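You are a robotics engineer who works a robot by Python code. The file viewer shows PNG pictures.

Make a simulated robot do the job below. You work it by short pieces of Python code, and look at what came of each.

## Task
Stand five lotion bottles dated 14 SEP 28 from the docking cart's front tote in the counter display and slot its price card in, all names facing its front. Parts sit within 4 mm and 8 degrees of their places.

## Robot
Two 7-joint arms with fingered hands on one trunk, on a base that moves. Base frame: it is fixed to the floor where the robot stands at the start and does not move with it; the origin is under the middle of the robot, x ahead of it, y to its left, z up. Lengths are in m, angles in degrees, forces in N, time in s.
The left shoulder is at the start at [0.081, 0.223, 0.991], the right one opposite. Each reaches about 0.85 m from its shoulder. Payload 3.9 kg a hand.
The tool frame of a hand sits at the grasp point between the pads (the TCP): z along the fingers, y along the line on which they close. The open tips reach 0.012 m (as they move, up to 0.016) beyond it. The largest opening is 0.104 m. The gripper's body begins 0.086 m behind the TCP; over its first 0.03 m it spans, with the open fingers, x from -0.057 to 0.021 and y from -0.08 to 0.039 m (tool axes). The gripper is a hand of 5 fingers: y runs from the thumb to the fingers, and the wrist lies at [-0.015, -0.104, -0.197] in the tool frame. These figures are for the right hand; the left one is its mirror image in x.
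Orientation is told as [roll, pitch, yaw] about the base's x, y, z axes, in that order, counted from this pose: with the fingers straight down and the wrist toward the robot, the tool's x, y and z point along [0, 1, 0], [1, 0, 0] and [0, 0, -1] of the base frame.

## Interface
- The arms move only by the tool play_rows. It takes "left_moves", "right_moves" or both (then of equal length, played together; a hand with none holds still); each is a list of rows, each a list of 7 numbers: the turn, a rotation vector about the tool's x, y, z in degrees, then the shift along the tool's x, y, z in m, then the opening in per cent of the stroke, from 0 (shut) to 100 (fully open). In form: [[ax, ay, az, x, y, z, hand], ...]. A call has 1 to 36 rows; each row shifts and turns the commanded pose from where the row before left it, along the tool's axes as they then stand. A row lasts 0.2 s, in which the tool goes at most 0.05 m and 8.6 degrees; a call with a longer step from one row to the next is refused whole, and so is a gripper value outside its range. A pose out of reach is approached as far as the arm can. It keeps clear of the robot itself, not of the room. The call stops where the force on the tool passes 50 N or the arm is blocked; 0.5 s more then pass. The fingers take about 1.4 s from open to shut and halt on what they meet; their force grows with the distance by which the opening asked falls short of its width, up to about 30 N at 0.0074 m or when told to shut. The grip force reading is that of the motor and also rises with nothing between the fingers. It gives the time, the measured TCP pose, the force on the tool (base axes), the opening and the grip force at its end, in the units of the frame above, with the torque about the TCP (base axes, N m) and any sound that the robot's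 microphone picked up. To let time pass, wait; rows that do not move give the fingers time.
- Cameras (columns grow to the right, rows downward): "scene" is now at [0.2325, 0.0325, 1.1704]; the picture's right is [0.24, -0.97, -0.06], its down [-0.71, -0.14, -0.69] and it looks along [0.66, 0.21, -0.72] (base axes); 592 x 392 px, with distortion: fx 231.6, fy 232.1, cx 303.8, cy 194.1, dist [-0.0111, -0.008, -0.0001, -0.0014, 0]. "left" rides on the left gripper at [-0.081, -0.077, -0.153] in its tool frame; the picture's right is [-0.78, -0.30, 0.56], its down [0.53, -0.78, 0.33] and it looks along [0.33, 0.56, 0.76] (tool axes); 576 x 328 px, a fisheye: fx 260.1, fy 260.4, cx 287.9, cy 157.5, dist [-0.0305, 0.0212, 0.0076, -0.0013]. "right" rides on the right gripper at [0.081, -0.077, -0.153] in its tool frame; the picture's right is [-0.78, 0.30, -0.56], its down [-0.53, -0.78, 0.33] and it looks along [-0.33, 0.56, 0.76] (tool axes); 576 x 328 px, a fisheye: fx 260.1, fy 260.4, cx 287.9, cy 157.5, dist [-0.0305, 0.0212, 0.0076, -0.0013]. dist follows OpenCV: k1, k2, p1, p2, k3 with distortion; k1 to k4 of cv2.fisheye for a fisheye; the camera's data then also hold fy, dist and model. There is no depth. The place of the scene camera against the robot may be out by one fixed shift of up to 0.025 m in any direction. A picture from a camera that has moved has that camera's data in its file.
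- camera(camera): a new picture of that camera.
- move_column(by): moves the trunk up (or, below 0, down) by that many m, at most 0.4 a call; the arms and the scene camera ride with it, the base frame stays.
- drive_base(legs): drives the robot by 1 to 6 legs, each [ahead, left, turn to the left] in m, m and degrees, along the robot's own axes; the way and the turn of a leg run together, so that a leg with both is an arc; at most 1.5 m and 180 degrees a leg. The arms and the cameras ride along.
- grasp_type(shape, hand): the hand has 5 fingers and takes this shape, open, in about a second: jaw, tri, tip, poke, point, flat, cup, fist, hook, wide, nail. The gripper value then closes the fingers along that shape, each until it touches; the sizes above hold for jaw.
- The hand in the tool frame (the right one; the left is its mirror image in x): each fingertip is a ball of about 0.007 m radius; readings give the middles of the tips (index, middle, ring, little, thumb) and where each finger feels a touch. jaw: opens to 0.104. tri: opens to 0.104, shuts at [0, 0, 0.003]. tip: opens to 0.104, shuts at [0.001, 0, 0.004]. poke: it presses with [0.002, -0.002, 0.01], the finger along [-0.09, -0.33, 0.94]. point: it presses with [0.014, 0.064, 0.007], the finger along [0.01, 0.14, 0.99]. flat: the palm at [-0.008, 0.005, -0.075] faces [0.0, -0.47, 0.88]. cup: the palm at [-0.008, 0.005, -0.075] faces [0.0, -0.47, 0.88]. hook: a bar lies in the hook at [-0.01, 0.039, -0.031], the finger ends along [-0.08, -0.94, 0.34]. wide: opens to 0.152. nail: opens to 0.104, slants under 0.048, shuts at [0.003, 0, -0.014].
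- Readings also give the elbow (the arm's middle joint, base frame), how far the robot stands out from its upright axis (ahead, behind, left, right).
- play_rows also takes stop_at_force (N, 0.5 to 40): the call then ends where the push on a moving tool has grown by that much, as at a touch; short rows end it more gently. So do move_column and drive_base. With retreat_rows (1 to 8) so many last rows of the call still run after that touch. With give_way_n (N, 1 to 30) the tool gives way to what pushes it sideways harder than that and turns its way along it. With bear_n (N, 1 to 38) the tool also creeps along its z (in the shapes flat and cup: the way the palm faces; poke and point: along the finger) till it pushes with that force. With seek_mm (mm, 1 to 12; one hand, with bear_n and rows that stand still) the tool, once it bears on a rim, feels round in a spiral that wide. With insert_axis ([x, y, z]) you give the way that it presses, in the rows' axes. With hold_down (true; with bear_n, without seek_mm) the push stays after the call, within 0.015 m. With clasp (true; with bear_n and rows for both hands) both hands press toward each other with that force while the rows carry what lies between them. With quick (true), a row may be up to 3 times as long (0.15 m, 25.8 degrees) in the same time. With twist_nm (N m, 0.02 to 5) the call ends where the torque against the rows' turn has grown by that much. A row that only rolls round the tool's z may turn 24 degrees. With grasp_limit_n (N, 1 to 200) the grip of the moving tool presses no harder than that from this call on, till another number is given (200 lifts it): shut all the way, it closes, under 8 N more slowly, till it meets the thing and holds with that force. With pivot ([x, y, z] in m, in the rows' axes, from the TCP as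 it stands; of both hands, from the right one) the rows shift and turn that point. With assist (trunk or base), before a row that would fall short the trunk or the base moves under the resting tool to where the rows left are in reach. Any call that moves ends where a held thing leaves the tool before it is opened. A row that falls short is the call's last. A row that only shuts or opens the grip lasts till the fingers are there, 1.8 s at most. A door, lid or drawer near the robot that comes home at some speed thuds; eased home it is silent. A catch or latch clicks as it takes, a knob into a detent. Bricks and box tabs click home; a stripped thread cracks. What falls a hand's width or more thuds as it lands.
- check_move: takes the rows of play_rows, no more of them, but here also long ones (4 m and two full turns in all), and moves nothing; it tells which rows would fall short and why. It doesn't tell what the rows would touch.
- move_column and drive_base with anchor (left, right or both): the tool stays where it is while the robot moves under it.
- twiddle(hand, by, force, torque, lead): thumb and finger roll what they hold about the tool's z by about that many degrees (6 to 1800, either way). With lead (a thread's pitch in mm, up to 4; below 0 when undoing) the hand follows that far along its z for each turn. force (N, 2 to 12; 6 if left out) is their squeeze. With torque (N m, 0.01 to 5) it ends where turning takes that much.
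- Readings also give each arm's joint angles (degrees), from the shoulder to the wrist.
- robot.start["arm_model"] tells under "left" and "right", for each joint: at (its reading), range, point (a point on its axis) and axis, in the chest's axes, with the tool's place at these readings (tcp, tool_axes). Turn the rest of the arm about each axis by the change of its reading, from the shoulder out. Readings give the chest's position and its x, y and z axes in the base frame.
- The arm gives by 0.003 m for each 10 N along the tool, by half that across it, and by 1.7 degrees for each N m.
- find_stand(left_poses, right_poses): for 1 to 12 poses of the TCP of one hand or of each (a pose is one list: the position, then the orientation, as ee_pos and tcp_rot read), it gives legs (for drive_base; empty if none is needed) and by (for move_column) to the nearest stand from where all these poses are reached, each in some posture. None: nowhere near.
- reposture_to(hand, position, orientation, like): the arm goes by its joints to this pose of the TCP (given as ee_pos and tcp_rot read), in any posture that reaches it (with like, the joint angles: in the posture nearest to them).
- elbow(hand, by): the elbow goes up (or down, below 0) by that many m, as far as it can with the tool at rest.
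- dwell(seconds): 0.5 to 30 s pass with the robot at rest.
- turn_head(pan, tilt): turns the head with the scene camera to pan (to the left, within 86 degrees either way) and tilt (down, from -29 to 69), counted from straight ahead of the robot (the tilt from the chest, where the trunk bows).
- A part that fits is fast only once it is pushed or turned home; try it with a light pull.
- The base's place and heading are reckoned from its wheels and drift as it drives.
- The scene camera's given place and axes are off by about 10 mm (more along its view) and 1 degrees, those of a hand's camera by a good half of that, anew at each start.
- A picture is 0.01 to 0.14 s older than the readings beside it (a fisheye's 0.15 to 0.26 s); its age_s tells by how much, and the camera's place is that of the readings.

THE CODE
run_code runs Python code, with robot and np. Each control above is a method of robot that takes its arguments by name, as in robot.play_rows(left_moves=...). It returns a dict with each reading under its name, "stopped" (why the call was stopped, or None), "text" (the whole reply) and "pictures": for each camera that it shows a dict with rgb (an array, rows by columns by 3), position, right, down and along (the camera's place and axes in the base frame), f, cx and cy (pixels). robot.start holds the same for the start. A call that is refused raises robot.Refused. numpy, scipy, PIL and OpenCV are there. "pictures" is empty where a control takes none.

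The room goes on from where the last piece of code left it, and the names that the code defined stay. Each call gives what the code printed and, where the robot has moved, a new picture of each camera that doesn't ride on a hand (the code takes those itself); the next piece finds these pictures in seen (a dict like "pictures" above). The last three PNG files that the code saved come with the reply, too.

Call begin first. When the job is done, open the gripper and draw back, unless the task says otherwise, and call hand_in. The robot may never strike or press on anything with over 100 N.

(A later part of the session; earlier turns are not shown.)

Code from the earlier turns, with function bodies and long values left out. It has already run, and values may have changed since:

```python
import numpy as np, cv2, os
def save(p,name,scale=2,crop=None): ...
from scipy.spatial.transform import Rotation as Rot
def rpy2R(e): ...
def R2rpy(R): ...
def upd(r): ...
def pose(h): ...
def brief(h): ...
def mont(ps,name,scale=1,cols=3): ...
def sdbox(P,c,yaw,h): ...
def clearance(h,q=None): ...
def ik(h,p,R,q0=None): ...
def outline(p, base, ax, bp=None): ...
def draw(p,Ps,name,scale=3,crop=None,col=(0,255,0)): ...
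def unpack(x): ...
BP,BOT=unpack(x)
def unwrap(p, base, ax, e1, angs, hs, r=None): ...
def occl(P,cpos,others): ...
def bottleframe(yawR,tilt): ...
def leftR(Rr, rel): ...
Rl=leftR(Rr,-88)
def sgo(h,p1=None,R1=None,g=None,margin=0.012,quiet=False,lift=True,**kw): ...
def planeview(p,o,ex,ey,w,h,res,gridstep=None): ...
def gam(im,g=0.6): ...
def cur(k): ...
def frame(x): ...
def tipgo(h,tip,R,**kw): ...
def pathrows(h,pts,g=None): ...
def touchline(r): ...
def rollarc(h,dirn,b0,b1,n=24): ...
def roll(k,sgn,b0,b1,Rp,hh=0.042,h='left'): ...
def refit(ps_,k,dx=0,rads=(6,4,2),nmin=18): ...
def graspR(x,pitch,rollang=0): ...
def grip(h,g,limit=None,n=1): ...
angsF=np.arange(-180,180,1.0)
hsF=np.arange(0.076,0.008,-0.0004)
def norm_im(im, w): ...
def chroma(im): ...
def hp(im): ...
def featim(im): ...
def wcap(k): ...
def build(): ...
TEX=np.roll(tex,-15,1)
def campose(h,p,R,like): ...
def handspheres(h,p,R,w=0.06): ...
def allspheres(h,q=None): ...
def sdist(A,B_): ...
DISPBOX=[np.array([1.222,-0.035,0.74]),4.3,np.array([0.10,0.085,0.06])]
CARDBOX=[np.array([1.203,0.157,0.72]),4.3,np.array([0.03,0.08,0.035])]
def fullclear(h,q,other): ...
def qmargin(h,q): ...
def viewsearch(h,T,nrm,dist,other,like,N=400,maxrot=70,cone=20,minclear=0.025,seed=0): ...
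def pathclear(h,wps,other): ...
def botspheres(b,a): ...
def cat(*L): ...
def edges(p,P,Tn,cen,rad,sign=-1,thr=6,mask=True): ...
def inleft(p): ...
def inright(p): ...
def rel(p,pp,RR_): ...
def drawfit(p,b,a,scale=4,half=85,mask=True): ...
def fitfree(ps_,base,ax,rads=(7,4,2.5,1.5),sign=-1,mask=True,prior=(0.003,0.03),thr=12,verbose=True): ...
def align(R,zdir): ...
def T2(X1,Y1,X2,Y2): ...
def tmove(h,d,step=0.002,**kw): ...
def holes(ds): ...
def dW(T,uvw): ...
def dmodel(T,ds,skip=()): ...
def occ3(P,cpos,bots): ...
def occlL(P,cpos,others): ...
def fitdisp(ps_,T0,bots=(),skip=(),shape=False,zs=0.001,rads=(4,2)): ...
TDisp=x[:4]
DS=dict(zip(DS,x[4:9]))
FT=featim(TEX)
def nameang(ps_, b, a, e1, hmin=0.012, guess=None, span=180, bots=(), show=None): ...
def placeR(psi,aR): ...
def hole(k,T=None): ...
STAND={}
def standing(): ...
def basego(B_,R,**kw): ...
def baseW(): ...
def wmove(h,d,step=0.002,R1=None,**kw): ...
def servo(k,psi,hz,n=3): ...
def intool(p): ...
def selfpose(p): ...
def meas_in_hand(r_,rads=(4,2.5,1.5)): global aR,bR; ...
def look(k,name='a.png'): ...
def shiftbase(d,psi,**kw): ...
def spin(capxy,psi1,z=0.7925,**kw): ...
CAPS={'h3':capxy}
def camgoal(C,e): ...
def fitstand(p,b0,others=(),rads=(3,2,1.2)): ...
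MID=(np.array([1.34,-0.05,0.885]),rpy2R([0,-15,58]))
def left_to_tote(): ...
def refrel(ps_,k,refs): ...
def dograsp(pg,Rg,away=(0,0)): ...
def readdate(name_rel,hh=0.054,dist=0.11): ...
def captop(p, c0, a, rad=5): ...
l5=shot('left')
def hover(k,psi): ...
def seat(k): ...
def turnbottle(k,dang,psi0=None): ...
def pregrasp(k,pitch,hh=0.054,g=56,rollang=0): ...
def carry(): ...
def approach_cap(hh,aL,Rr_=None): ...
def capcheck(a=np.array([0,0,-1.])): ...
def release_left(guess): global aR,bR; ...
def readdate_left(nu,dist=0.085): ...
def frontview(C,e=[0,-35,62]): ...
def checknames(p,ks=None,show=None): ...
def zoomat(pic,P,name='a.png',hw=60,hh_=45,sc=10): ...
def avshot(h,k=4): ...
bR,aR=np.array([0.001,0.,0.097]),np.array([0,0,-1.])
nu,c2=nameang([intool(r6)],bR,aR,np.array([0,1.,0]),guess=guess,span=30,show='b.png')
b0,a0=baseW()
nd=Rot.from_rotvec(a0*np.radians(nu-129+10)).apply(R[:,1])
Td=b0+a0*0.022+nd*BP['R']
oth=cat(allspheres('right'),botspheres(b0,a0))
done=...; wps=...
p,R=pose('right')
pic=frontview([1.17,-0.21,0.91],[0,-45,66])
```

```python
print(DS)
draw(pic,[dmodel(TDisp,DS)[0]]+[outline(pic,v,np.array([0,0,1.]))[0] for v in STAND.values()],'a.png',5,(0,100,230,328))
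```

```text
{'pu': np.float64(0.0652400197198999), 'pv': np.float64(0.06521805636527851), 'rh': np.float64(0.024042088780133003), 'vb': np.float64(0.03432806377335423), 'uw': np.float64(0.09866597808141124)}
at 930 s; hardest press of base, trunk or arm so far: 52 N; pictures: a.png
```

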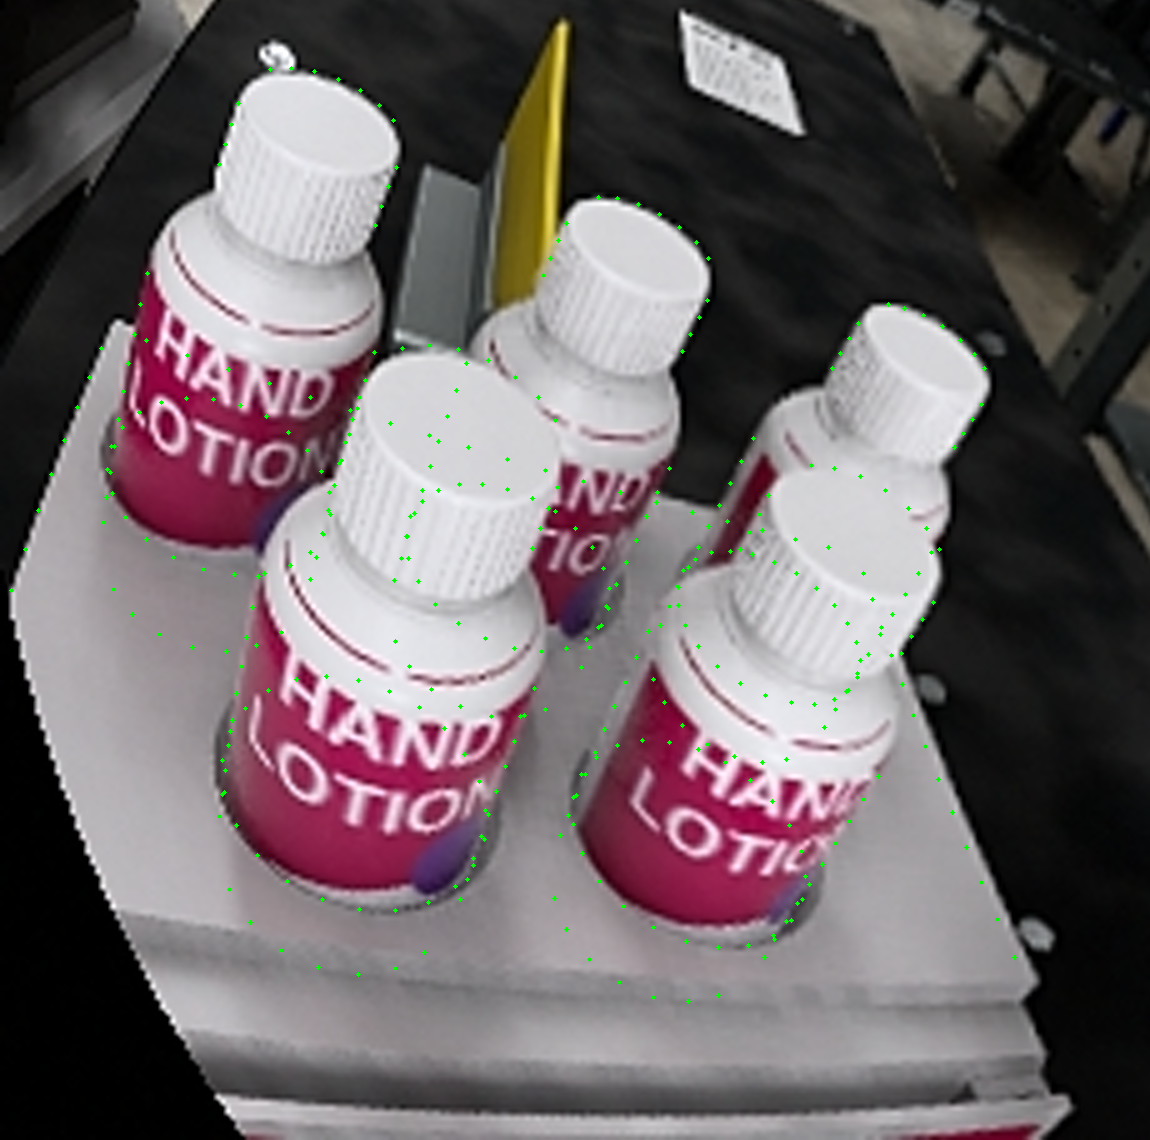

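```python
from scipy.optimize import minimize
def namefit(p,k,show=None,span=25):
    up=np.array([0,0,1.]); fr=np.array([np.sin(TDisp[3]),-np.cos(TDisp[3]),0]); oth_=[(v,up) for j,v in STAND.items() if j!=k]
    def ev(d):
        im,cs,dd,P=unwrap(p,STAND[k]+d,up,fr,angsF,hsF,r=0.0229); f=featim(im)
        w=np.clip(cs-0.25,0,1)*((hsF>0.029)&(hsF<0.069))[:,None]*~occlL(P,p['position'],oth_)*(im.astype(float).sum(2)>25)
        cc=np.array([(w*np.minimum(((f-np.roll(FT,s_,1))**2).sum(2),1.5)).sum()/w.sum() for s_ in range(-span,span+1)])
        j=int(np.clip(cc.argmin(),1,len(cc)-2)); y0,y1,y2=cc[j-1:j+2]
        return y1,angsF[180+j-span]+0.5*(y0-y2)/max(y0-2*y1+y2,1e-9),w.sum()
    s=minimize(lambda d:ev(d/1000)[0]+0.002*(d**2).sum(),np.zeros(3),method='Nelder-Mead',options=dict(initial_simplex=np.r_[np.zeros((1,3)),np.eye(3)*1.5],xatol=0.1,fatol=1e-3,maxfev=70))
    c,ang,ws=ev(s.x/1000); c0,ang0,_=ev(np.zeros(3))
    print(k,'shift mm',s.x.round(1),'ANGLE',round(ang,1),'cost',round(c,3),'| unshifted',round(ang0,1),round(c0,3),'w',int(ws)); return ang
for k in ('h1','h2','h4','h5'): namefit(pic,k)
```

```text
h1 shift mm [ 0.1 -0.6 -0.4] ANGLE -1.1 cost 0.255 | unshifted -0.9 0.361 w 3373
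h2 shift mm [-1.3  0.  -0.9] ANGLE 2.1 cost 0.1 | unshifted -2.0 0.146 w 632
h4 shift mm [ 0.1 -1.1 -0.2] ANGLE -4.0 cost 0.258 | unshifted -3.4 0.458 w 2670
h5 shift mm [ 0.1  0.  -0.4] ANGLE -4.0 cost 0.315 | unshifted -3.8 0.334 w 3371
at 930 s; hardest press of base, trunk or arm so far: 52 N; pictures: none, as the robot has not moved
```

```python
def frontview2(C,e):
    pv,Rv=camgoal(C,e); oth_=cat(allspheres('left'),*[botspheres(v,np.array([0,0,1.])) for v in STAND.values()])
    c=pathclear('right',[(pv,Rv)],oth_); print('tcp',pv,'path clear',c)
    return pv,Rv,c
for C,e in (([1.22,-0.23,0.89],[0,-42,70]),([1.24,-0.24,0.88],[0,-40,70]),([1.25,-0.25,0.88],[0,-40,75])):
    frontview2(C,e)
print(DISPBOX,CARDBOX)
```

```text
tcp [ 1.3559 -0.1055  0.823 ] path clear 0.004853812882388368
tcp [ 1.375  -0.1178  0.8073] path clear 0.005397857872221391
tcp [ 1.3739 -0.1165  0.8073] path clear 0.00530451275247491
[array([ 1.222, -0.035,  0.74 ]), 4.3, array([0.1  , 0.085, 0.06 ])] [array([1.203, 0.157, 0.72 ]), 4.3, array([0.03 , 0.08 , 0.035])]
at 930 s; hardest press of base, trunk or arm so far: 52 N; pictures: none, as the robot has not moved
```

```python
oth=cat(allspheres('left'),*[botspheres(v,np.array([0,0,1.])) for v in STAND.values()])
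def why(h,p,R):
    q,e=ik(h,p,R); A=allspheres(h,q)
    return round(e,4),clearance(h,q),round(sdist(A,oth),4),round((sdbox(A[0],*DISPBOX)-A[1]).min(),4),round((sdbox(A[0],*CARDBOX)-A[1]).min(),4),q.round()
print(why('right',*pose('right')))
for C,e in (([1.22,-0.23,0.89],[0,-42,70]),([1.24,-0.24,0.88],[0,-40,70]),([1.22,-0.23,0.92],[0,-35,70]),([1.22,-0.22,0.93],[0,-30,65])):
    pv,Rv=camgoal(C,e); print(pv,why('right',pv,Rv),pathclear('right',[(pv,Rv)],oth))
```

```text
(np.float64(0.0), (0.1092, 'upper', 'cart2'), np.float64(0.0591), np.float64(0.0193), np.float64(0.1902), array([ 77.,  72., -77., 117.,  -7., -25.,  88.]))
[ 1.3559 -0.1055  0.823 ] (np.float64(0.0), (0.1099, 'upper', 'cart2'), np.float64(0.0867), np.float64(0.0141), np.float64(0.2038), array([ 78.,  73., -79., 106.,  -7., -10.,  88.])) 0.004853812882388368
[ 1.375  -0.1178  0.8073] (np.float64(0.0001), (0.1018, 'palm', 'shelf'), np.float64(0.1011), np.float64(0.0368), np.float64(0.2181), array([ 79.,  73., -81., 102.,  -5.,  -6.,  87.])) 0.005397857872221391
[ 1.3527 -0.1143  0.8336] (np.float64(0.0), (0.1213, 'palm', 'shelf'), np.float64(0.0901), np.float64(0.0217), np.float64(0.2108), array([ 102.,   74., -101.,  108.,   28.,  -12.,   60.])) 0.014025801708000498
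[ 1.3588 -0.1237  0.8305] (np.float64(0.0), (0.1159, 'palm', 'shelf'), np.float64(0.0976), np.float64(0.0307), np.float64(0.22), array([102.,  74., -99., 109.,  38., -21.,  53.])) 0.015334066585668668
at 930 s; hardest press of base, trunk or arm so far: 52 N; pictures: none, as the robot has not moved
```

```python
p,R=pose('right'); pv,Rv=camgoal([1.235,-0.24,0.88],[0,-40,70]); wps=[(p+[0.04,-0.035,0],R),(pv,Rv)]
pc=pathclear('right',wps,oth); print(pc)
if pc>0.015:
    for p,R in wps: sgo('right',p,R,quiet=True)
    upd(robot.dwell(seconds=0.6)); pic2=avshot('right',2); brief('right')
    for k in ('h1','h2','h3','h4','h5'): namefit(pic2,k)
    draw(pic2,[dmodel(TDisp,DS)[0]],'a.png',5,(0,80,260,328))
```

```text
0.019272606693522223
right t 932.5 pos [1.371, -0.1191, 0.8077] rpy [0.1, -40.0, 69.6] F [-0.7, 0.6, -0.6] w 0.0411 gf 0.0 J [78.0, 74.1, -80.2, 103.7, -5.6, -6.5, 87.0] elb [1.2242, -0.6023, 0.9618] STOP: None
h1 shift mm [-0.9 -1.3 -2. ] ANGLE 0.9 cost 0.315 | unshifted -4.2 0.728 w 868
h2 shift mm [-0.4 -1.4 -1.9] ANGLE -2.1 cost 0.17 | unshifted -4.3 0.536 w 2556
h3 shift mm [ 1.5  0.3 -1.8] ANGLE -6.0 cost 0.244 | unshifted -2.6 0.494 w 1095
h4 shift mm [-0.3 -2.  -1.7] ANGLE -3.1 cost 0.267 | unshifted -5.3 0.627 w 4222
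h5 shift mm [-0.7 -1.6 -1.3] ANGLE -3.0 cost 0.201 | unshifted -4.6 0.545 w 4229
at 932 s; hardest press of base, trunk or arm so far: 52 N; pictures: scene, a.png
```

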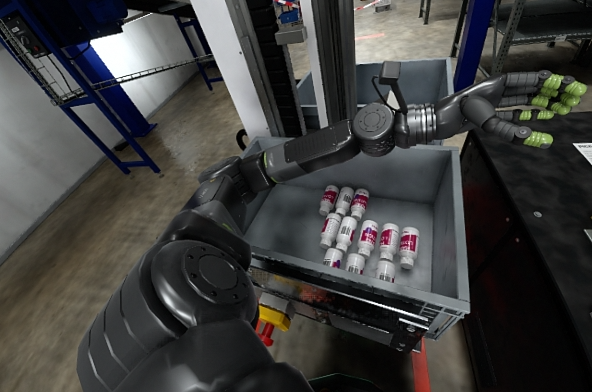

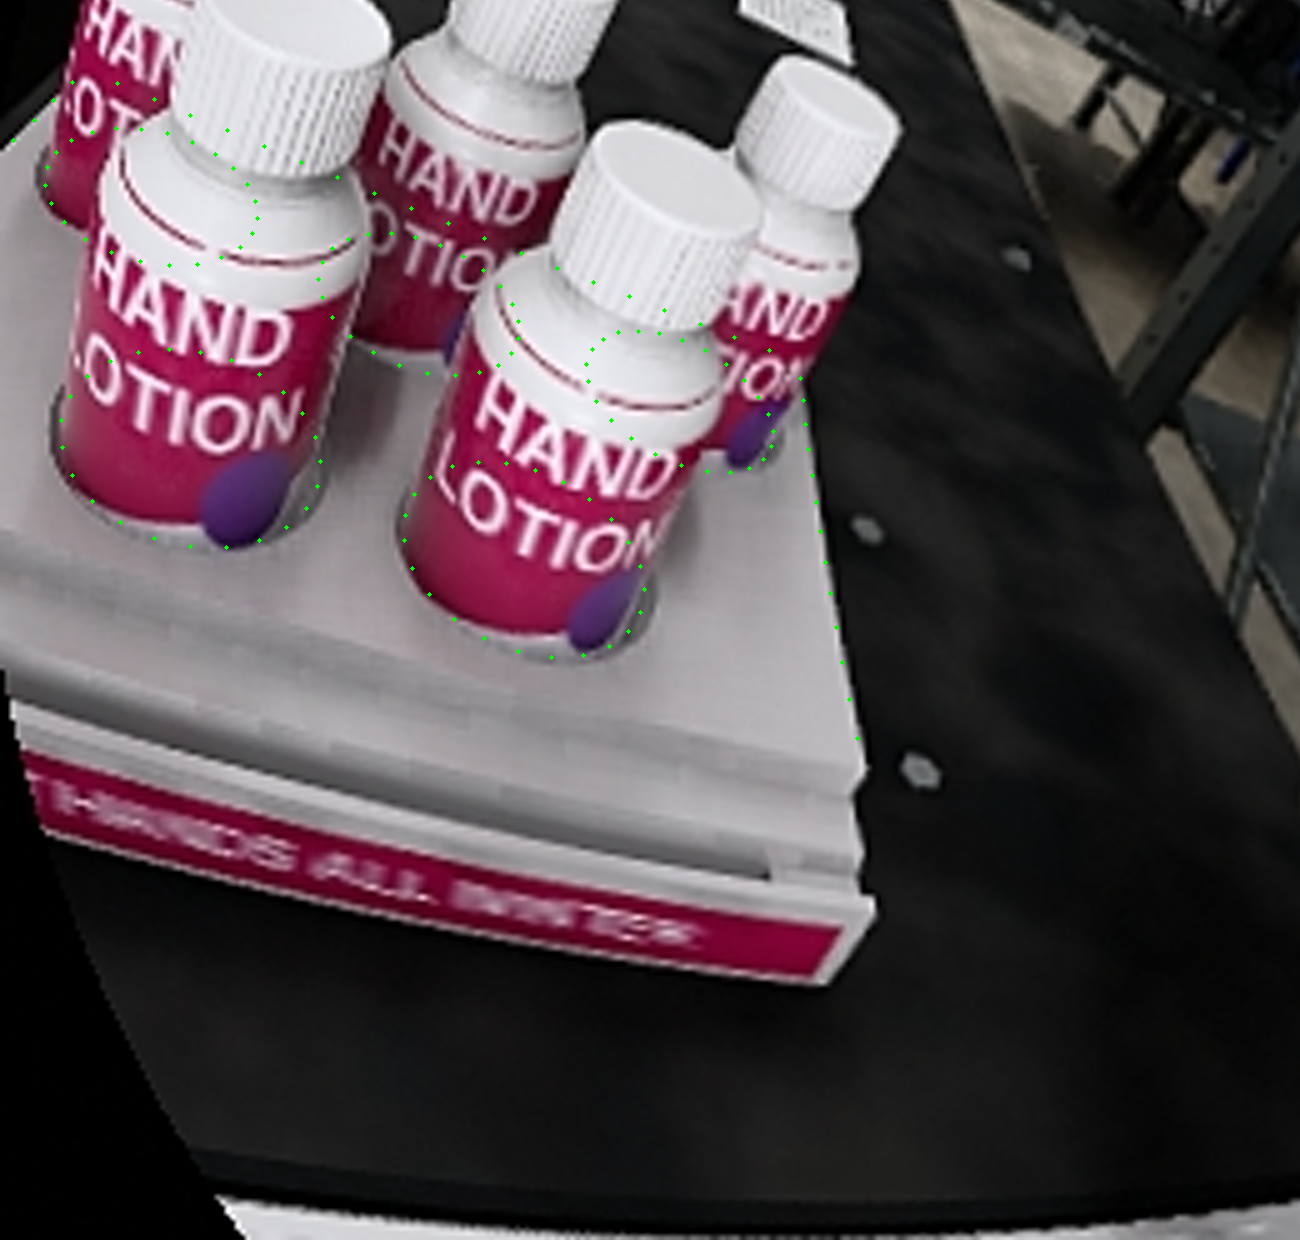

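```python
up=np.array([0,0,1.]); fr=np.array([np.sin(TDisp[3]),-np.cos(TDisp[3]),0]); ims=[]
for k,d in (('h4',[-0.3,-2,-1.7]),('h5',[-0.7,-1.6,-1.3]),('h2',[-0.4,-1.4,-1.9])):
    an=np.arange(-90,90,0.25); hs=np.arange(0.084,0.028,-0.0001*1.5)
    im,cs,dd,P=unwrap(pic2,STAND[k]+np.array(d)/1000,up,fr,an,hs,r=0.0229); im=np.ascontiguousarray(im.astype(np.uint8))
    for a_,col in ((0,(0,255,0)),(-8,(0,160,255)),(8,(0,160,255))):
        j=int(np.argmin(abs(an-a_))); im[:,j]=col
    ims.append(im)
mont(ims,'a.png',1,2)
print(np.shape(TEX)); t=np.ascontiguousarray(TEX.clip(0,255).astype(np.uint8)); t[:,180]=(0,255,0); mont([t],'b.png',3,1)
```

```text
(170, 360, 3)
at 932 s; hardest press of base, trunk or arm so far: 52 N; pictures: a.png, b.png
```

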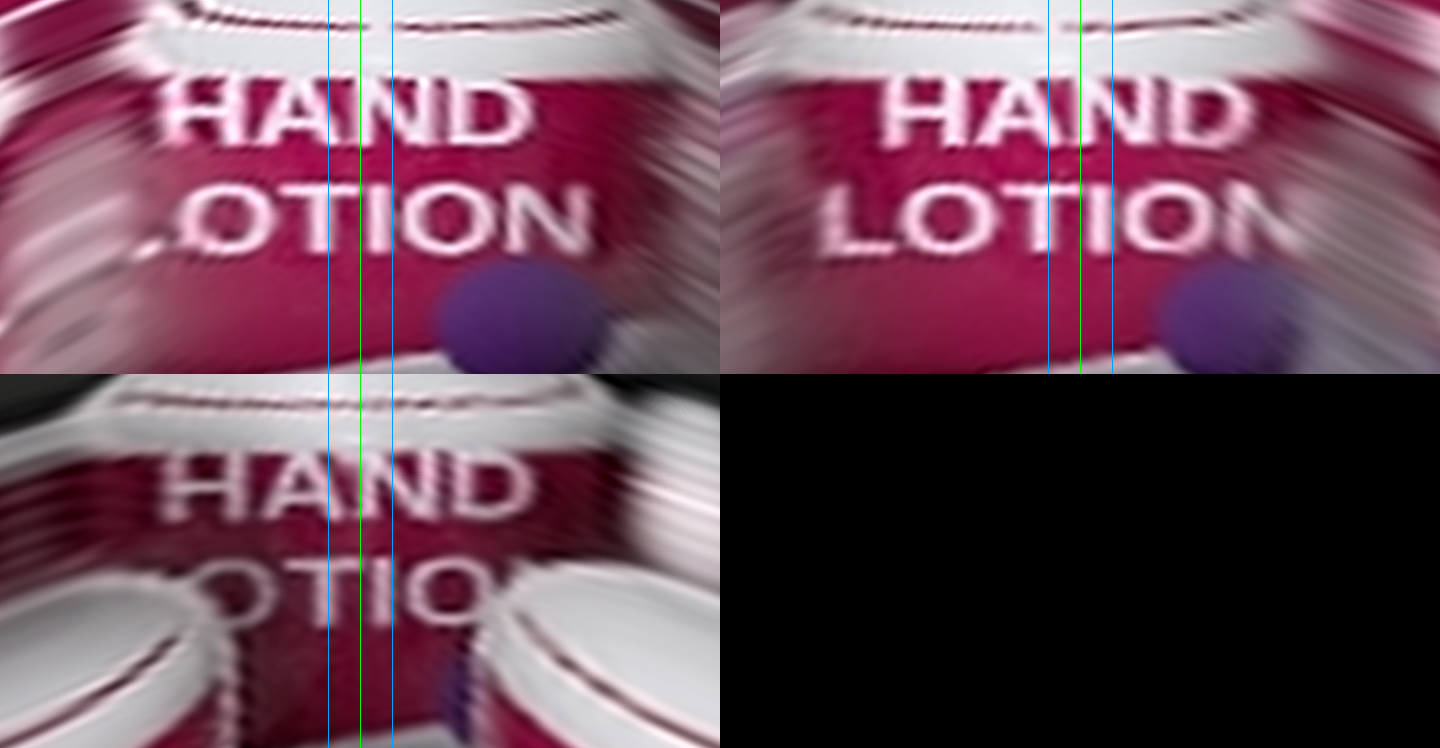

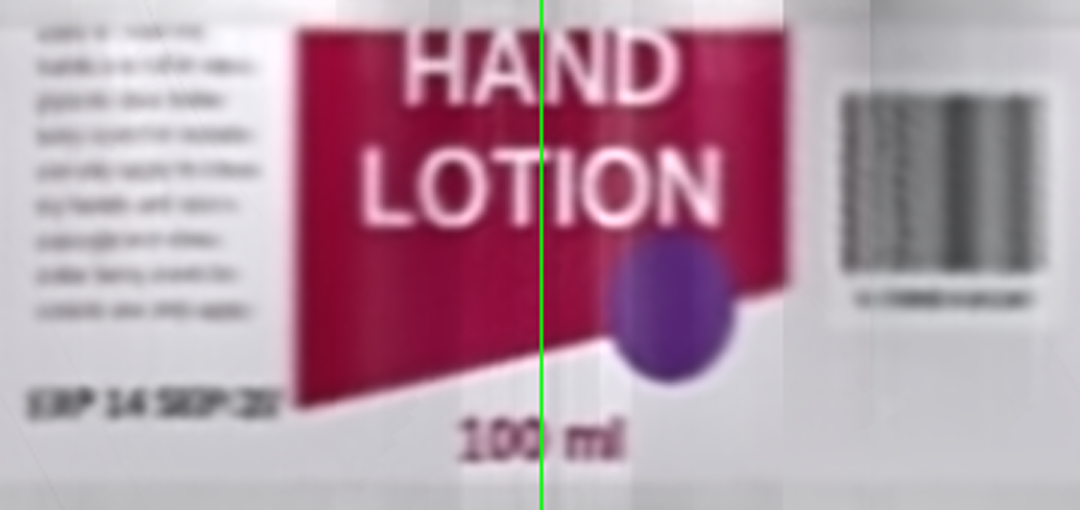

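```python
p,R=pose('right'); wps=[(p+[0,0,0.05],R),MID]; print(pathclear('right',wps,oth))
for p,R in wps: sgo('right',p,R,quiet=True)
CAPS['h5']=hole('h5')[:2]+[0.001,0]; CAPS['h4']=hole('h4')[:2]+[-0.0005,-0.0005]
turnbottle('h5',3.5); turnbottle('h4',3.5)
sgo('right',*MID,quiet=True)
pv,Rv=camgoal([1.225,-0.24,0.88],[0,-40,70]); wps=[(pv+[0.01,0,0.05],Rv),(pv,Rv)]; pc=pathclear('right',wps,oth); print(pc)
if pc>0.012:
    for p,R in wps: sgo('right',p,R,quiet=True)
    upd(robot.dwell(seconds=0.6)); pic3=avshot('right',2)
    for k in ('h1','h2','h3','h4','h5'): namefit(pic3,k)
    draw(pic3,[dmodel(TDisp,DS)[0]],'a.png',4,(0,60,280,328))
```

```text
0.03390252920476409
  cap fit [ 0.0013 -0.0027] 8 0.27
  cap offset in tool [ 0.0048 -0.0012]
right t 944.4 pos [1.2556, -0.0542, 0.7893] rpy [0.0, 0.5, 58.4] F [0.7, 0.5, -0.9] w 0.0245 gf 11.1 J [127.2, 42.5, -125.3, 104.9, 68.2, -44.8, 62.4] elb [1.2469, -0.4329, 1.0983] STOP: None
['right_touch: [[0.0057, 0.0141, 0.0031], [-0.0084, 0.0148, 0.003], -, -, [0.0018, -0.0141, 0.0032]]']
right t 945.1 pos [1.2559, -0.0541, 0.7895] rpy [0.0, -0.3, 62.0] F [0.0, -0.3, 0.1] w 0.0233 gf 11.8 J [127.7, 43.8, -125.0, 105.2, 69.6, -42.9, 57.4] elb [1.2478, -0.4375, 1.0921] STOP: None
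['right_touch: [[0.0056, 0.0139, 0.0037], [-0.0079, 0.0146, 0.005], -, -, [-0.0002, -0.0135, 0.003]]'] (0.1582, 'palm', 'bench')
right t 947.1 pos [1.2557, -0.0544, 0.7899] rpy [0.0, -0.3, 62.0] F [0.6, 0.4, 0.6] w 0.0402 gf 0.0 J [127.8, 43.9, -125.0, 105.2, 69.6, -43.0, 57.4] elb [1.2481, -0.4364, 1.0928] STOP: None
[]
  cap fit [-0.0005 -0.0021] 8 0.1
  cap offset in tool [ 0.0014 -0.0018]
right t 956.3 pos [1.1875, -0.0601, 0.791] rpy [0.3, 0.1, 58.4] F [-1.2, 0.2, 0.6] w 0.0223 gf 8.2 J [126.7, 40.6, -122.8, 115.6, 60.4, -51.7, 76.7] elb [1.2437, -0.4226, 1.0995] STOP: None
['right_touch: [[0.0058, 0.0113, 0.0036], [-0.0083, 0.0138, 0.0036], -, -, [-0.0011, -0.0158, 0.0032]]']
right t 957.0 pos [1.1882, -0.06, 0.791] rpy [-0.1, -0.2, 61.7] F [0.8, -0.2, 0.3] w 0.0222 gf 8.2 J [126.8, 41.3, -123.0, 115.4, 60.8, -49.6, 72.7] elb [1.2442, -0.4275, 1.0988] STOP: None
['right_touch: [[0.006, 0.0108, 0.0035], [-0.0063, 0.0136, 0.0043], -, -, [-0.0008, -0.0162, 0.0033]]'] (0.157, 'palm', 'bench')
right t 958.7 pos [1.1882, -0.0598, 0.7909] rpy [-0.1, -0.2, 61.7] F [0.1, -0.4, -1.2] w 0.0397 gf 0.2 J [126.8, 41.3, -123.0, 115.4, 60.8, -49.6, 72.7] elb [1.2442, -0.4275, 1.0988] STOP: None
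[]
0.0244346235398886
h1 shift mm [-0.8 -1.2 -2.4] ANGLE -0.0 cost 0.312 | unshifted -17.8 0.704 w 1431
h2 shift mm [-0.8 -0.6 -2.3] ANGLE -1.9 cost 0.134 | unshifted -4.8 0.488 w 2565
h3 shift mm [ 0.5 -0.4 -1.4] ANGLE -5.2 cost 0.189 | unshifted -3.9 0.398 w 524
h4 shift mm [-0.3 -2.  -2.1] ANGLE 1.1 cost 0.227 | unshifted -0.7 0.637 w 4162
h5 shift mm [-0.3 -0.8 -0.9] ANGLE -1.0 cost 0.223 | unshifted -1.5 0.428 w 4289
at 968 s; hardest press of base, trunk or arm so far: 52 N; pictures: scene, a.png
```

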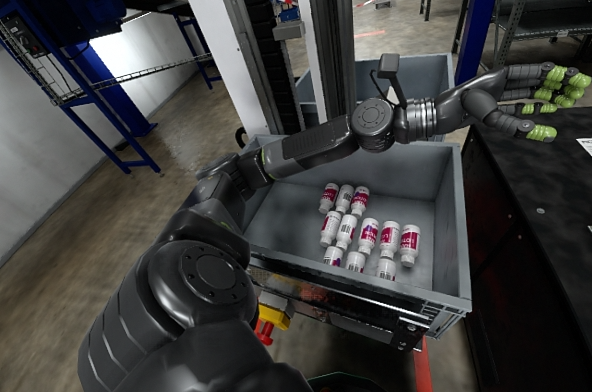

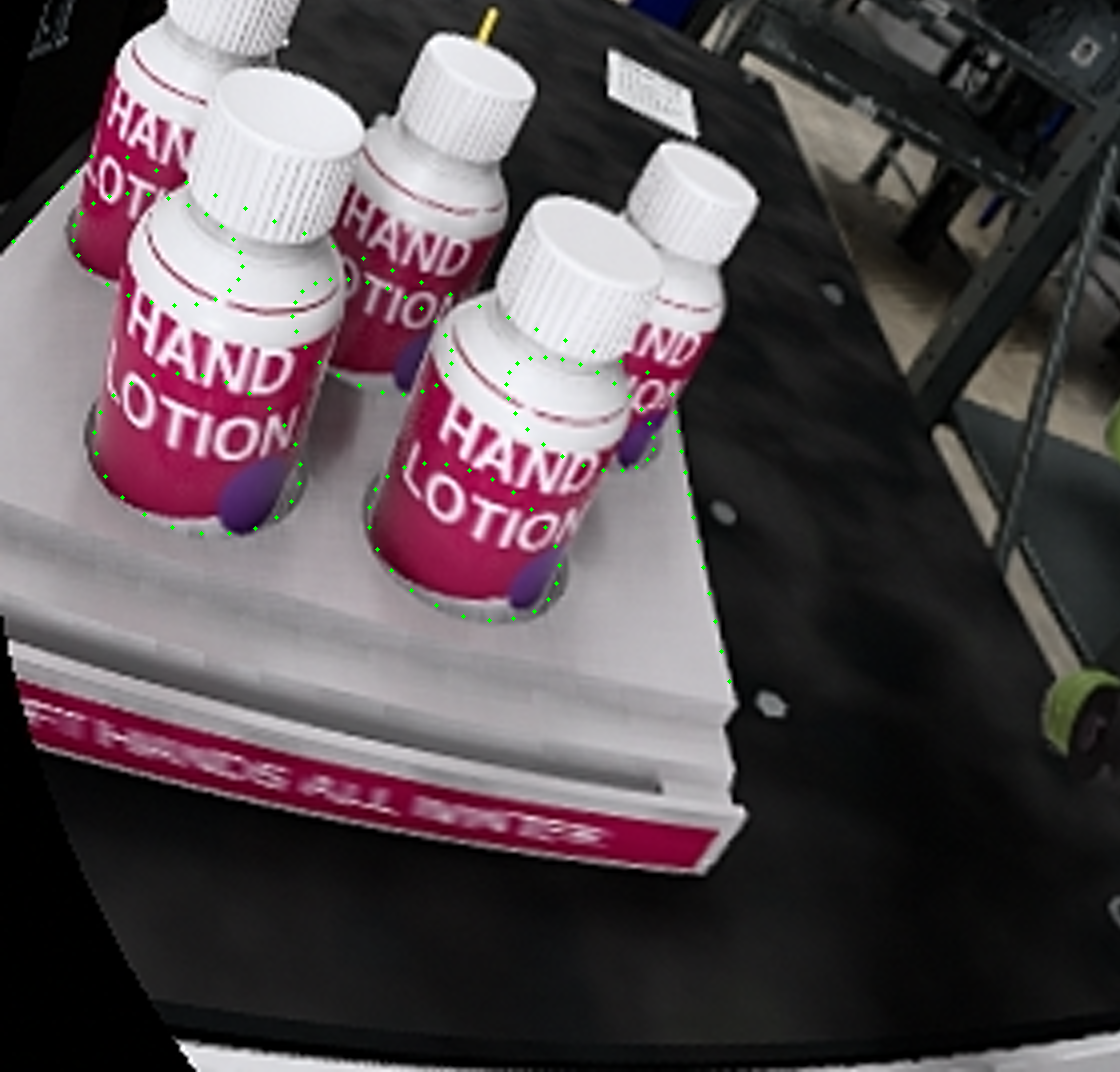

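```python
p,R=pose('right'); wps=[(p+[0,0,0.05],R),MID]
for p,R in wps: sgo('right',p,R,quiet=True)
print(CAPS['h3'],hole('h3')); CAPS['h3']=hole('h3')[:2]
turnbottle('h3',3.2)
sgo('right',*MID,quiet=True)
SV=[]
for C,e in (([1.22,-0.125,0.93],[0,-5,60]),([1.16,-0.125,0.91],[0,0,60]),([1.12,-0.13,0.89],[0,0,50])):
    pv,Rv=camgoal(C,e); print(pv,why('right',pv,Rv),pathclear('right',[(pv,Rv)],oth))
```

```text
[1.2838 0.0142] [1.2815 0.0132 0.7167]
  cap fit [-0.0016 -0.0026] 9 0.11
  cap offset in tool [0.0016 0.0005]
right t 979.2 pos [1.2806, 0.0142, 0.7938] rpy [0.0, 0.0, 58.1] F [-0.4, -0.4, 0.5] w 0.0207 gf 8.9 J [126.1, 31.8, -124.5, 88.3, 79.3, -42.0, 53.6] elb [1.2355, -0.3697, 1.0941] STOP: None
['right_touch: [[0.0058, 0.0112, 0.0035], [-0.007, 0.0129, 0.0037], -, -, [-0.0005, -0.0153, 0.0031]]']
right t 979.9 pos [1.2808, 0.0143, 0.7942] rpy [0.2, 0.1, 61.4] F [-0.7, -0.6, -0.4] w 0.0206 gf 10.8 J [125.5, 32.8, -123.7, 87.9, 81.3, -40.6, 48.4] elb [1.2352, -0.3749, 1.0889] STOP: None
['right_touch: [[0.0054, 0.0109, 0.0042], [-0.0081, 0.0143, 0.0045], -, -, [-0.0009, -0.015, 0.0024]]'] (0.1608, 'palm', 'bench')
right t 981.5 pos [1.2806, 0.0144, 0.7944] rpy [0.3, 0.0, 61.4] F [0.4, -0.4, -0.3] w 0.0402 gf 0.0 J [125.5, 32.8, -123.7, 87.8, 81.4, -40.6, 48.4] elb [1.2352, -0.3749, 1.0889] STOP: None
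[]
[ 1.3388 -0.0894  0.7781] (np.float64(0.0), (0.118, 'palm', 'shelf'), np.float64(0.0558), np.float64(-0.0098), np.float64(0.1662), array([ 125.,   52., -128.,   98.,   69.,  -34.,   48.])) -0.012527624678877669
[ 1.272  -0.1012  0.7508] (np.float64(0.0001), (0.1169, 'palm', 'bench'), np.float64(-0.0052), np.float64(-0.055), np.float64(0.1377), array([ 124.,   50., -128.,  108.,   61.,  -40.,   61.])) -0.05506514754604347
[ 1.2345 -0.126   0.7308] (np.float64(0.0), (0.0968, 'palm', 'bench'), np.float64(-0.0042), np.float64(-0.0417), np.float64(0.1564), array([ 121.,   51., -127.,  119.,   47.,  -52.,   83.])) -0.04556660475157341
at 985 s; hardest press of base, trunk or arm so far: 52 N; pictures: scene
```

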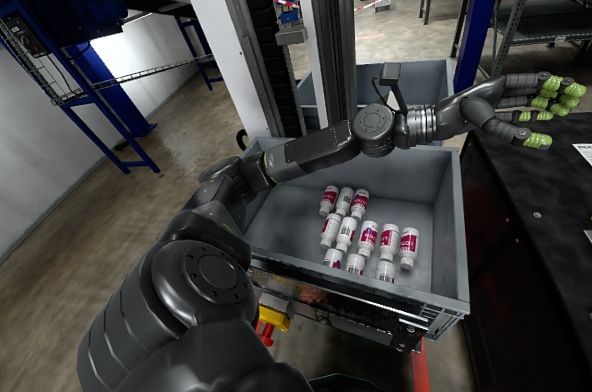

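```python
for C,e in (([1.27,-0.115,0.91],[0,0,20]),([1.22,-0.118,0.91],[0,5,15]),([1.16,-0.125,0.91],[0,8,15]),([1.10,-0.13,0.90],[0,8,15])):
    pv,Rv=camgoal(C,e); print(pv,why('right',pv,Rv),pathclear('right',[(pv+[0,-0.01,0.1],Rv),(pv,Rv)],oth))
for h,yaw0 in (('left',4.3),('right',184.3),('right',4.3)):
    for sl in (0,15,30,-15):
        out=[]
        for P_,yw in (([1.205,0.157,0.742],yaw0),([1.226,-0.105,0.742],yaw0-90)):
            R=rpy2R([0,0,yw])@Rot.from_euler('y',sl,degrees=True).as_matrix()
            fs=robot.find_stand(**{h+'_poses':[list(P_)+list(R2rpy(R))]})
            out.append((np.round(R@[0.015 if h=='left' else -0.015,-0.104,-0.197]+P_,2),fs.get('legs'),fs.get('by')))
        print(h,yaw0,sl,out)
```

```text
[ 1.3711 -0.1688  0.7508] (np.float64(0.0), (0.1004, 'palm', 'shelf'), np.float64(0.0941), np.float64(0.0539), np.float64(0.2243), array([ 124.,   55., -128.,  103.,   56.,  -59.,   88.])) 0.0538813128143069
[ 1.3024 -0.184   0.7448] (np.float64(0.0), (0.1084, 'palm', 'bench'), np.float64(0.0953), np.float64(0.0402), np.float64(0.2234), array([ 125.,   55., -128.,  114.,   59.,  -68.,   99.])) 0.04024784975201391
[ 1.2339 -0.1933  0.7417] (np.float64(0.0002), (0.104, 'palm', 'bench'), np.float64(0.0838), np.float64(0.043), np.float64(0.2288), array([ 125.,   53., -128.,  124.,   60.,  -73.,  108.])) 0.04288533035883464
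[ 1.1739 -0.1983  0.7317] (np.float64(0.0001), (0.094, 'palm', 'bench'), np.float64(0.0846), np.float64(0.043), np.float64(0.2394), array([ 122.,   49., -126.,  132.,   57.,  -79.,  121.])) 0.03692446396825674
left 4.3 0 [(array([1.1 , 0.16, 0.94]), [[0.0, 0.0, -15.0]], -0.1), (array([ 1.23, -0.  ,  0.94]), [[0.0, -0.075, 0.0], [0.0, 0.0, -15.0]], -0.1)]
left 4.3 15 [(array([1.1 , 0.11, 0.94]), [[0.0, 0.0, -15.0]], 0.0), (array([ 1.18, -0.  ,  0.94]), [[0.0, 0.0, -15.0]], -0.1)]
left 4.3 30 [(array([1.11, 0.06, 0.92]), [], -0.1), (array([ 1.13, -0.01,  0.92]), [], -0.1)]
left 4.3 -15 [(array([1.1 , 0.21, 0.93]), [[0.0, 0.0, -15.0]], -0.1), (array([1.28, 0.  , 0.93]), [[0.0, -0.15, 0.0], [0.0, 0.0, -15.0]], -0.1)]
right 184.3 0 [(array([1.31, 0.18, 0.94]), [[0.075, 0.075, 0.0], [0.0, 0.0, 30.0]], -0.1), (array([ 1.25, -0.21,  0.94]), [], 0.0)]
right 184.3 15 [(array([1.3 , 0.23, 0.93]), [[0.075, 0.075, 0.0], [0.0, 0.0, 60.0]], -0.1), (array([ 1.3 , -0.2 ,  0.93]), [], 0.0)]
right 184.3 30 [(array([1.3 , 0.28, 0.91]), [[0.075, 0.075, 0.0], [0.0, 0.0, 60.0]], -0.1), (array([ 1.34, -0.2 ,  0.91]), [], 0.0)]
right 184.3 -15 [(array([1.31, 0.13, 0.94]), [[0.075, 0.075, 0.0], [0.0, 0.0, 15.0]], -0.1), (array([ 1.2 , -0.21,  0.94]), [], 0.0)]
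right 4.3 0 [(array([1.1 , 0.13, 0.94]), [[0.0, 0.0, 15.0]], -0.1), (array([ 1.2 , -0.  ,  0.94]), [], -0.1)]
right 4.3 15 [(array([1.11, 0.08, 0.93]), [[0.075, 0.075, 0.0]], 0.0), (array([ 1.15, -0.01,  0.93]), [], -0.1)]
right 4.3 30 [(array([1.11, 0.04, 0.91]), [], -0.1), (array([ 1.11, -0.01,  0.91]), [], 0.0)]
right 4.3 -15 [(array([1.1 , 0.19, 0.94]), [[0.075, 0.075, 0.0], [0.0, 0.0, 15.0]], 0.0), (array([1.25, 0.  , 0.94]), [[0.075, 0.075, 0.0]], 0.0)]
at 985 s; hardest press of base, trunk or arm so far: 52 N; pictures: scene
```

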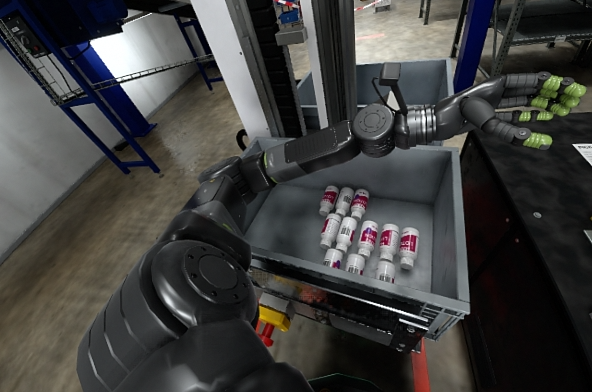

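```python
SV=[]
for i,(C,e) in enumerate((([1.27,-0.115,0.91],[0,0,20]),([1.22,-0.118,0.91],[0,5,15]),([1.16,-0.125,0.91],[0,8,15]))):
    pv,Rv=camgoal(C,e)
    if i==0: sgo('right',pv+[0,-0.01,0.1],Rv,quiet=True)
    sgo('right',pv,Rv,quiet=True); upd(robot.dwell(seconds=0.6)); SV.append(avshot('right',2))
brief('right')
mont([q['rgb'] for q in SV],'a.png',1.6,2)
```

```text
right t 993.7 pos [1.2324, -0.1925, 0.7419] rpy [0.2, 8.1, 14.8] F [-0.8, -0.4, -0.1] w 0.0404 gf 0.0 J [122.2, 55.4, -122.8, 124.5, 59.5, -76.0, 106.7] elb [1.2532, -0.4954, 1.0557] STOP: None
at 994 s; hardest press of base, trunk or arm so far: 52 N; pictures: scene, a.png
```

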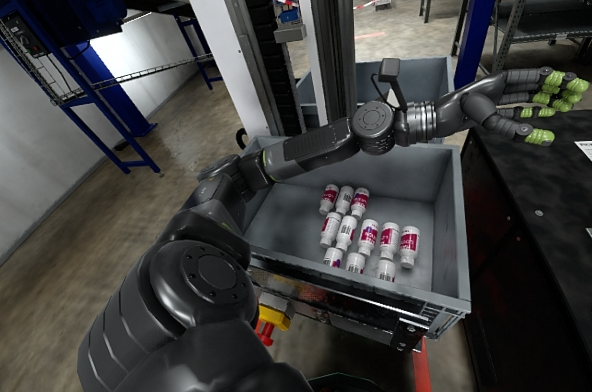

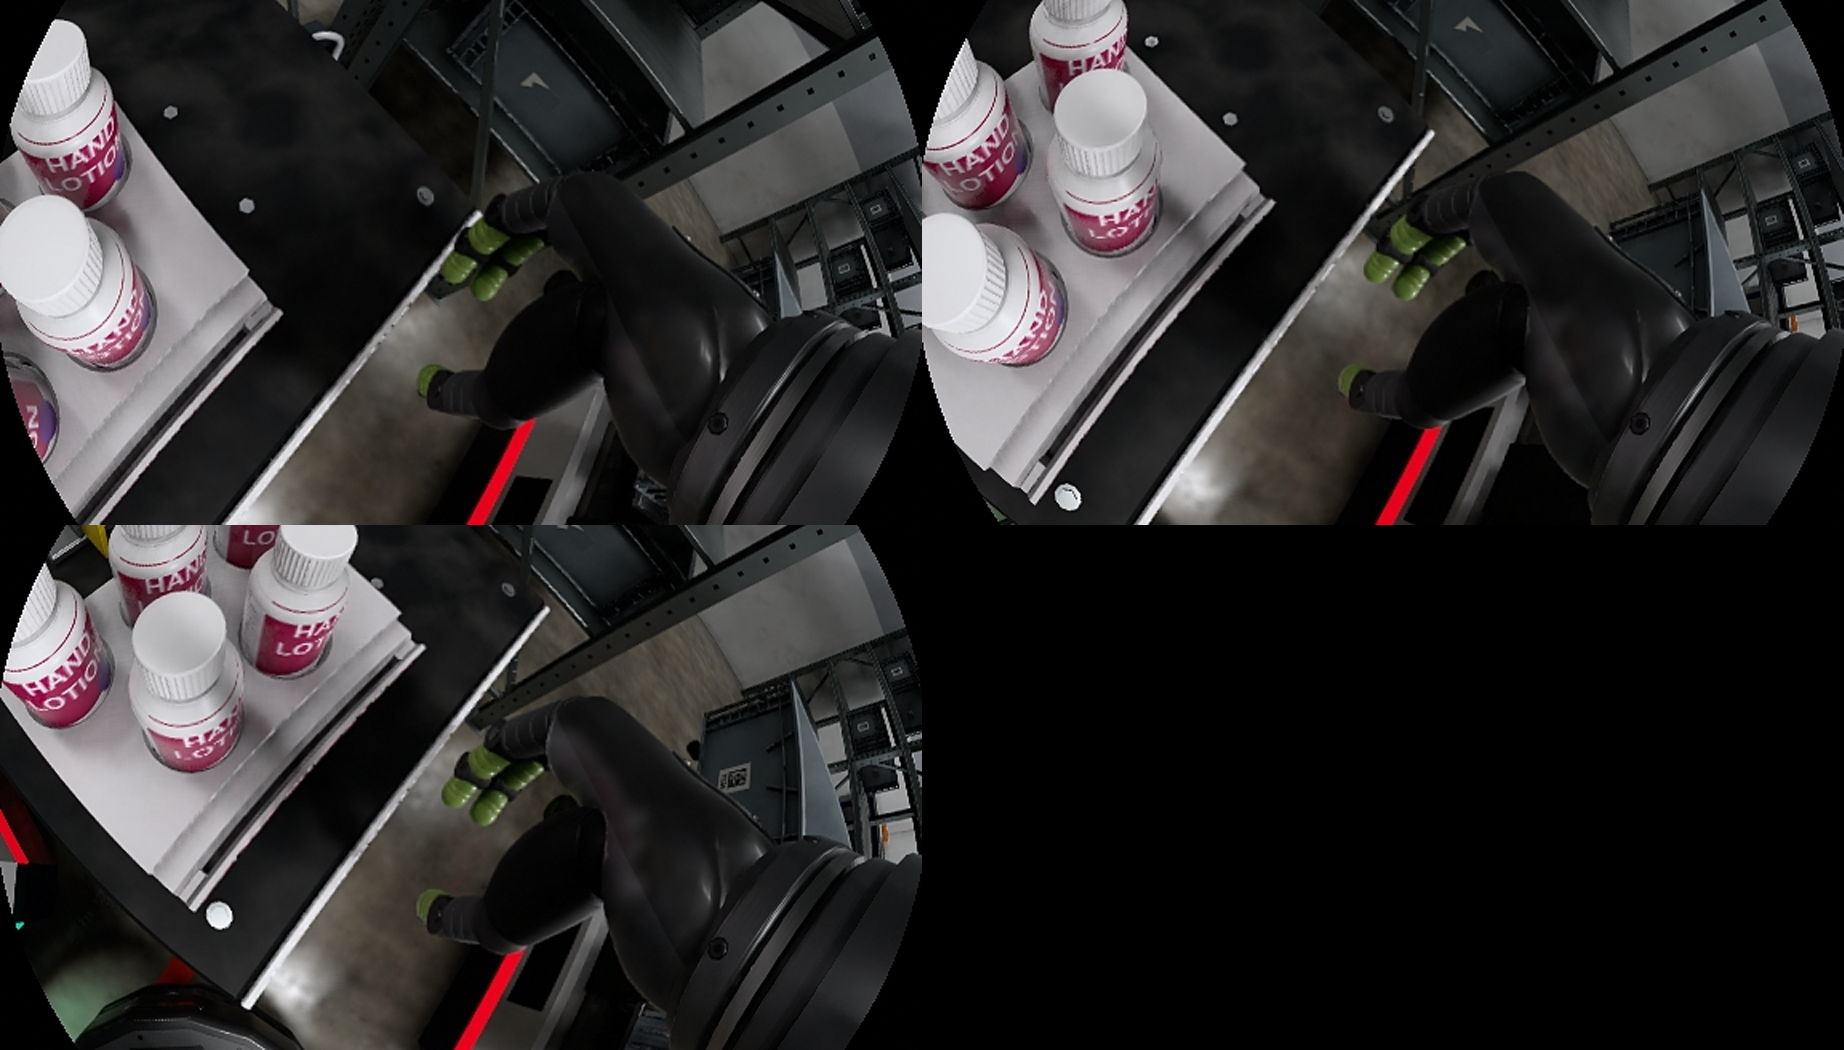

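```python
eu=np.array([np.cos(TDisp[3]),np.sin(TDisp[3]),0]); ev_=np.array([-eu[1],eu[0],0]); up=np.array([0,0,1.])
ims=[planeview(q,np.r_[TDisp[:2],0.711],eu,ev_,(-0.11,0.11),(-0.14,-0.08),0.00014,0.01) for q in SV]
mont(ims,'a.png',1,1)
for q in SV: d=q['position']-TDisp[:3]; print(d@eu,d@ev_,q['position'][2])
from PIL import Image
cr=[cv2.resize(SV[0]['rgb'][160:240,120:200],None,fx=9,fy=9,interpolation=cv2.INTER_CUBIC),cv2.resize(SV[2]['rgb'][175:255,85:165],None,fx=9,fy=9,interpolation=cv2.INTER_CUBIC)]
mont(cr,'b.png',1,2)
```

```text
0.04394929599828347 -0.12594210610430517 0.909477406844132
-0.008088371229337253 -0.1267907300475015 0.9090873255043629
-0.06820032935118273 -0.12854835275075677 0.9107086794271003
at 994 s; hardest press of base, trunk or arm so far: 52 N; pictures: a.png, b.png
```

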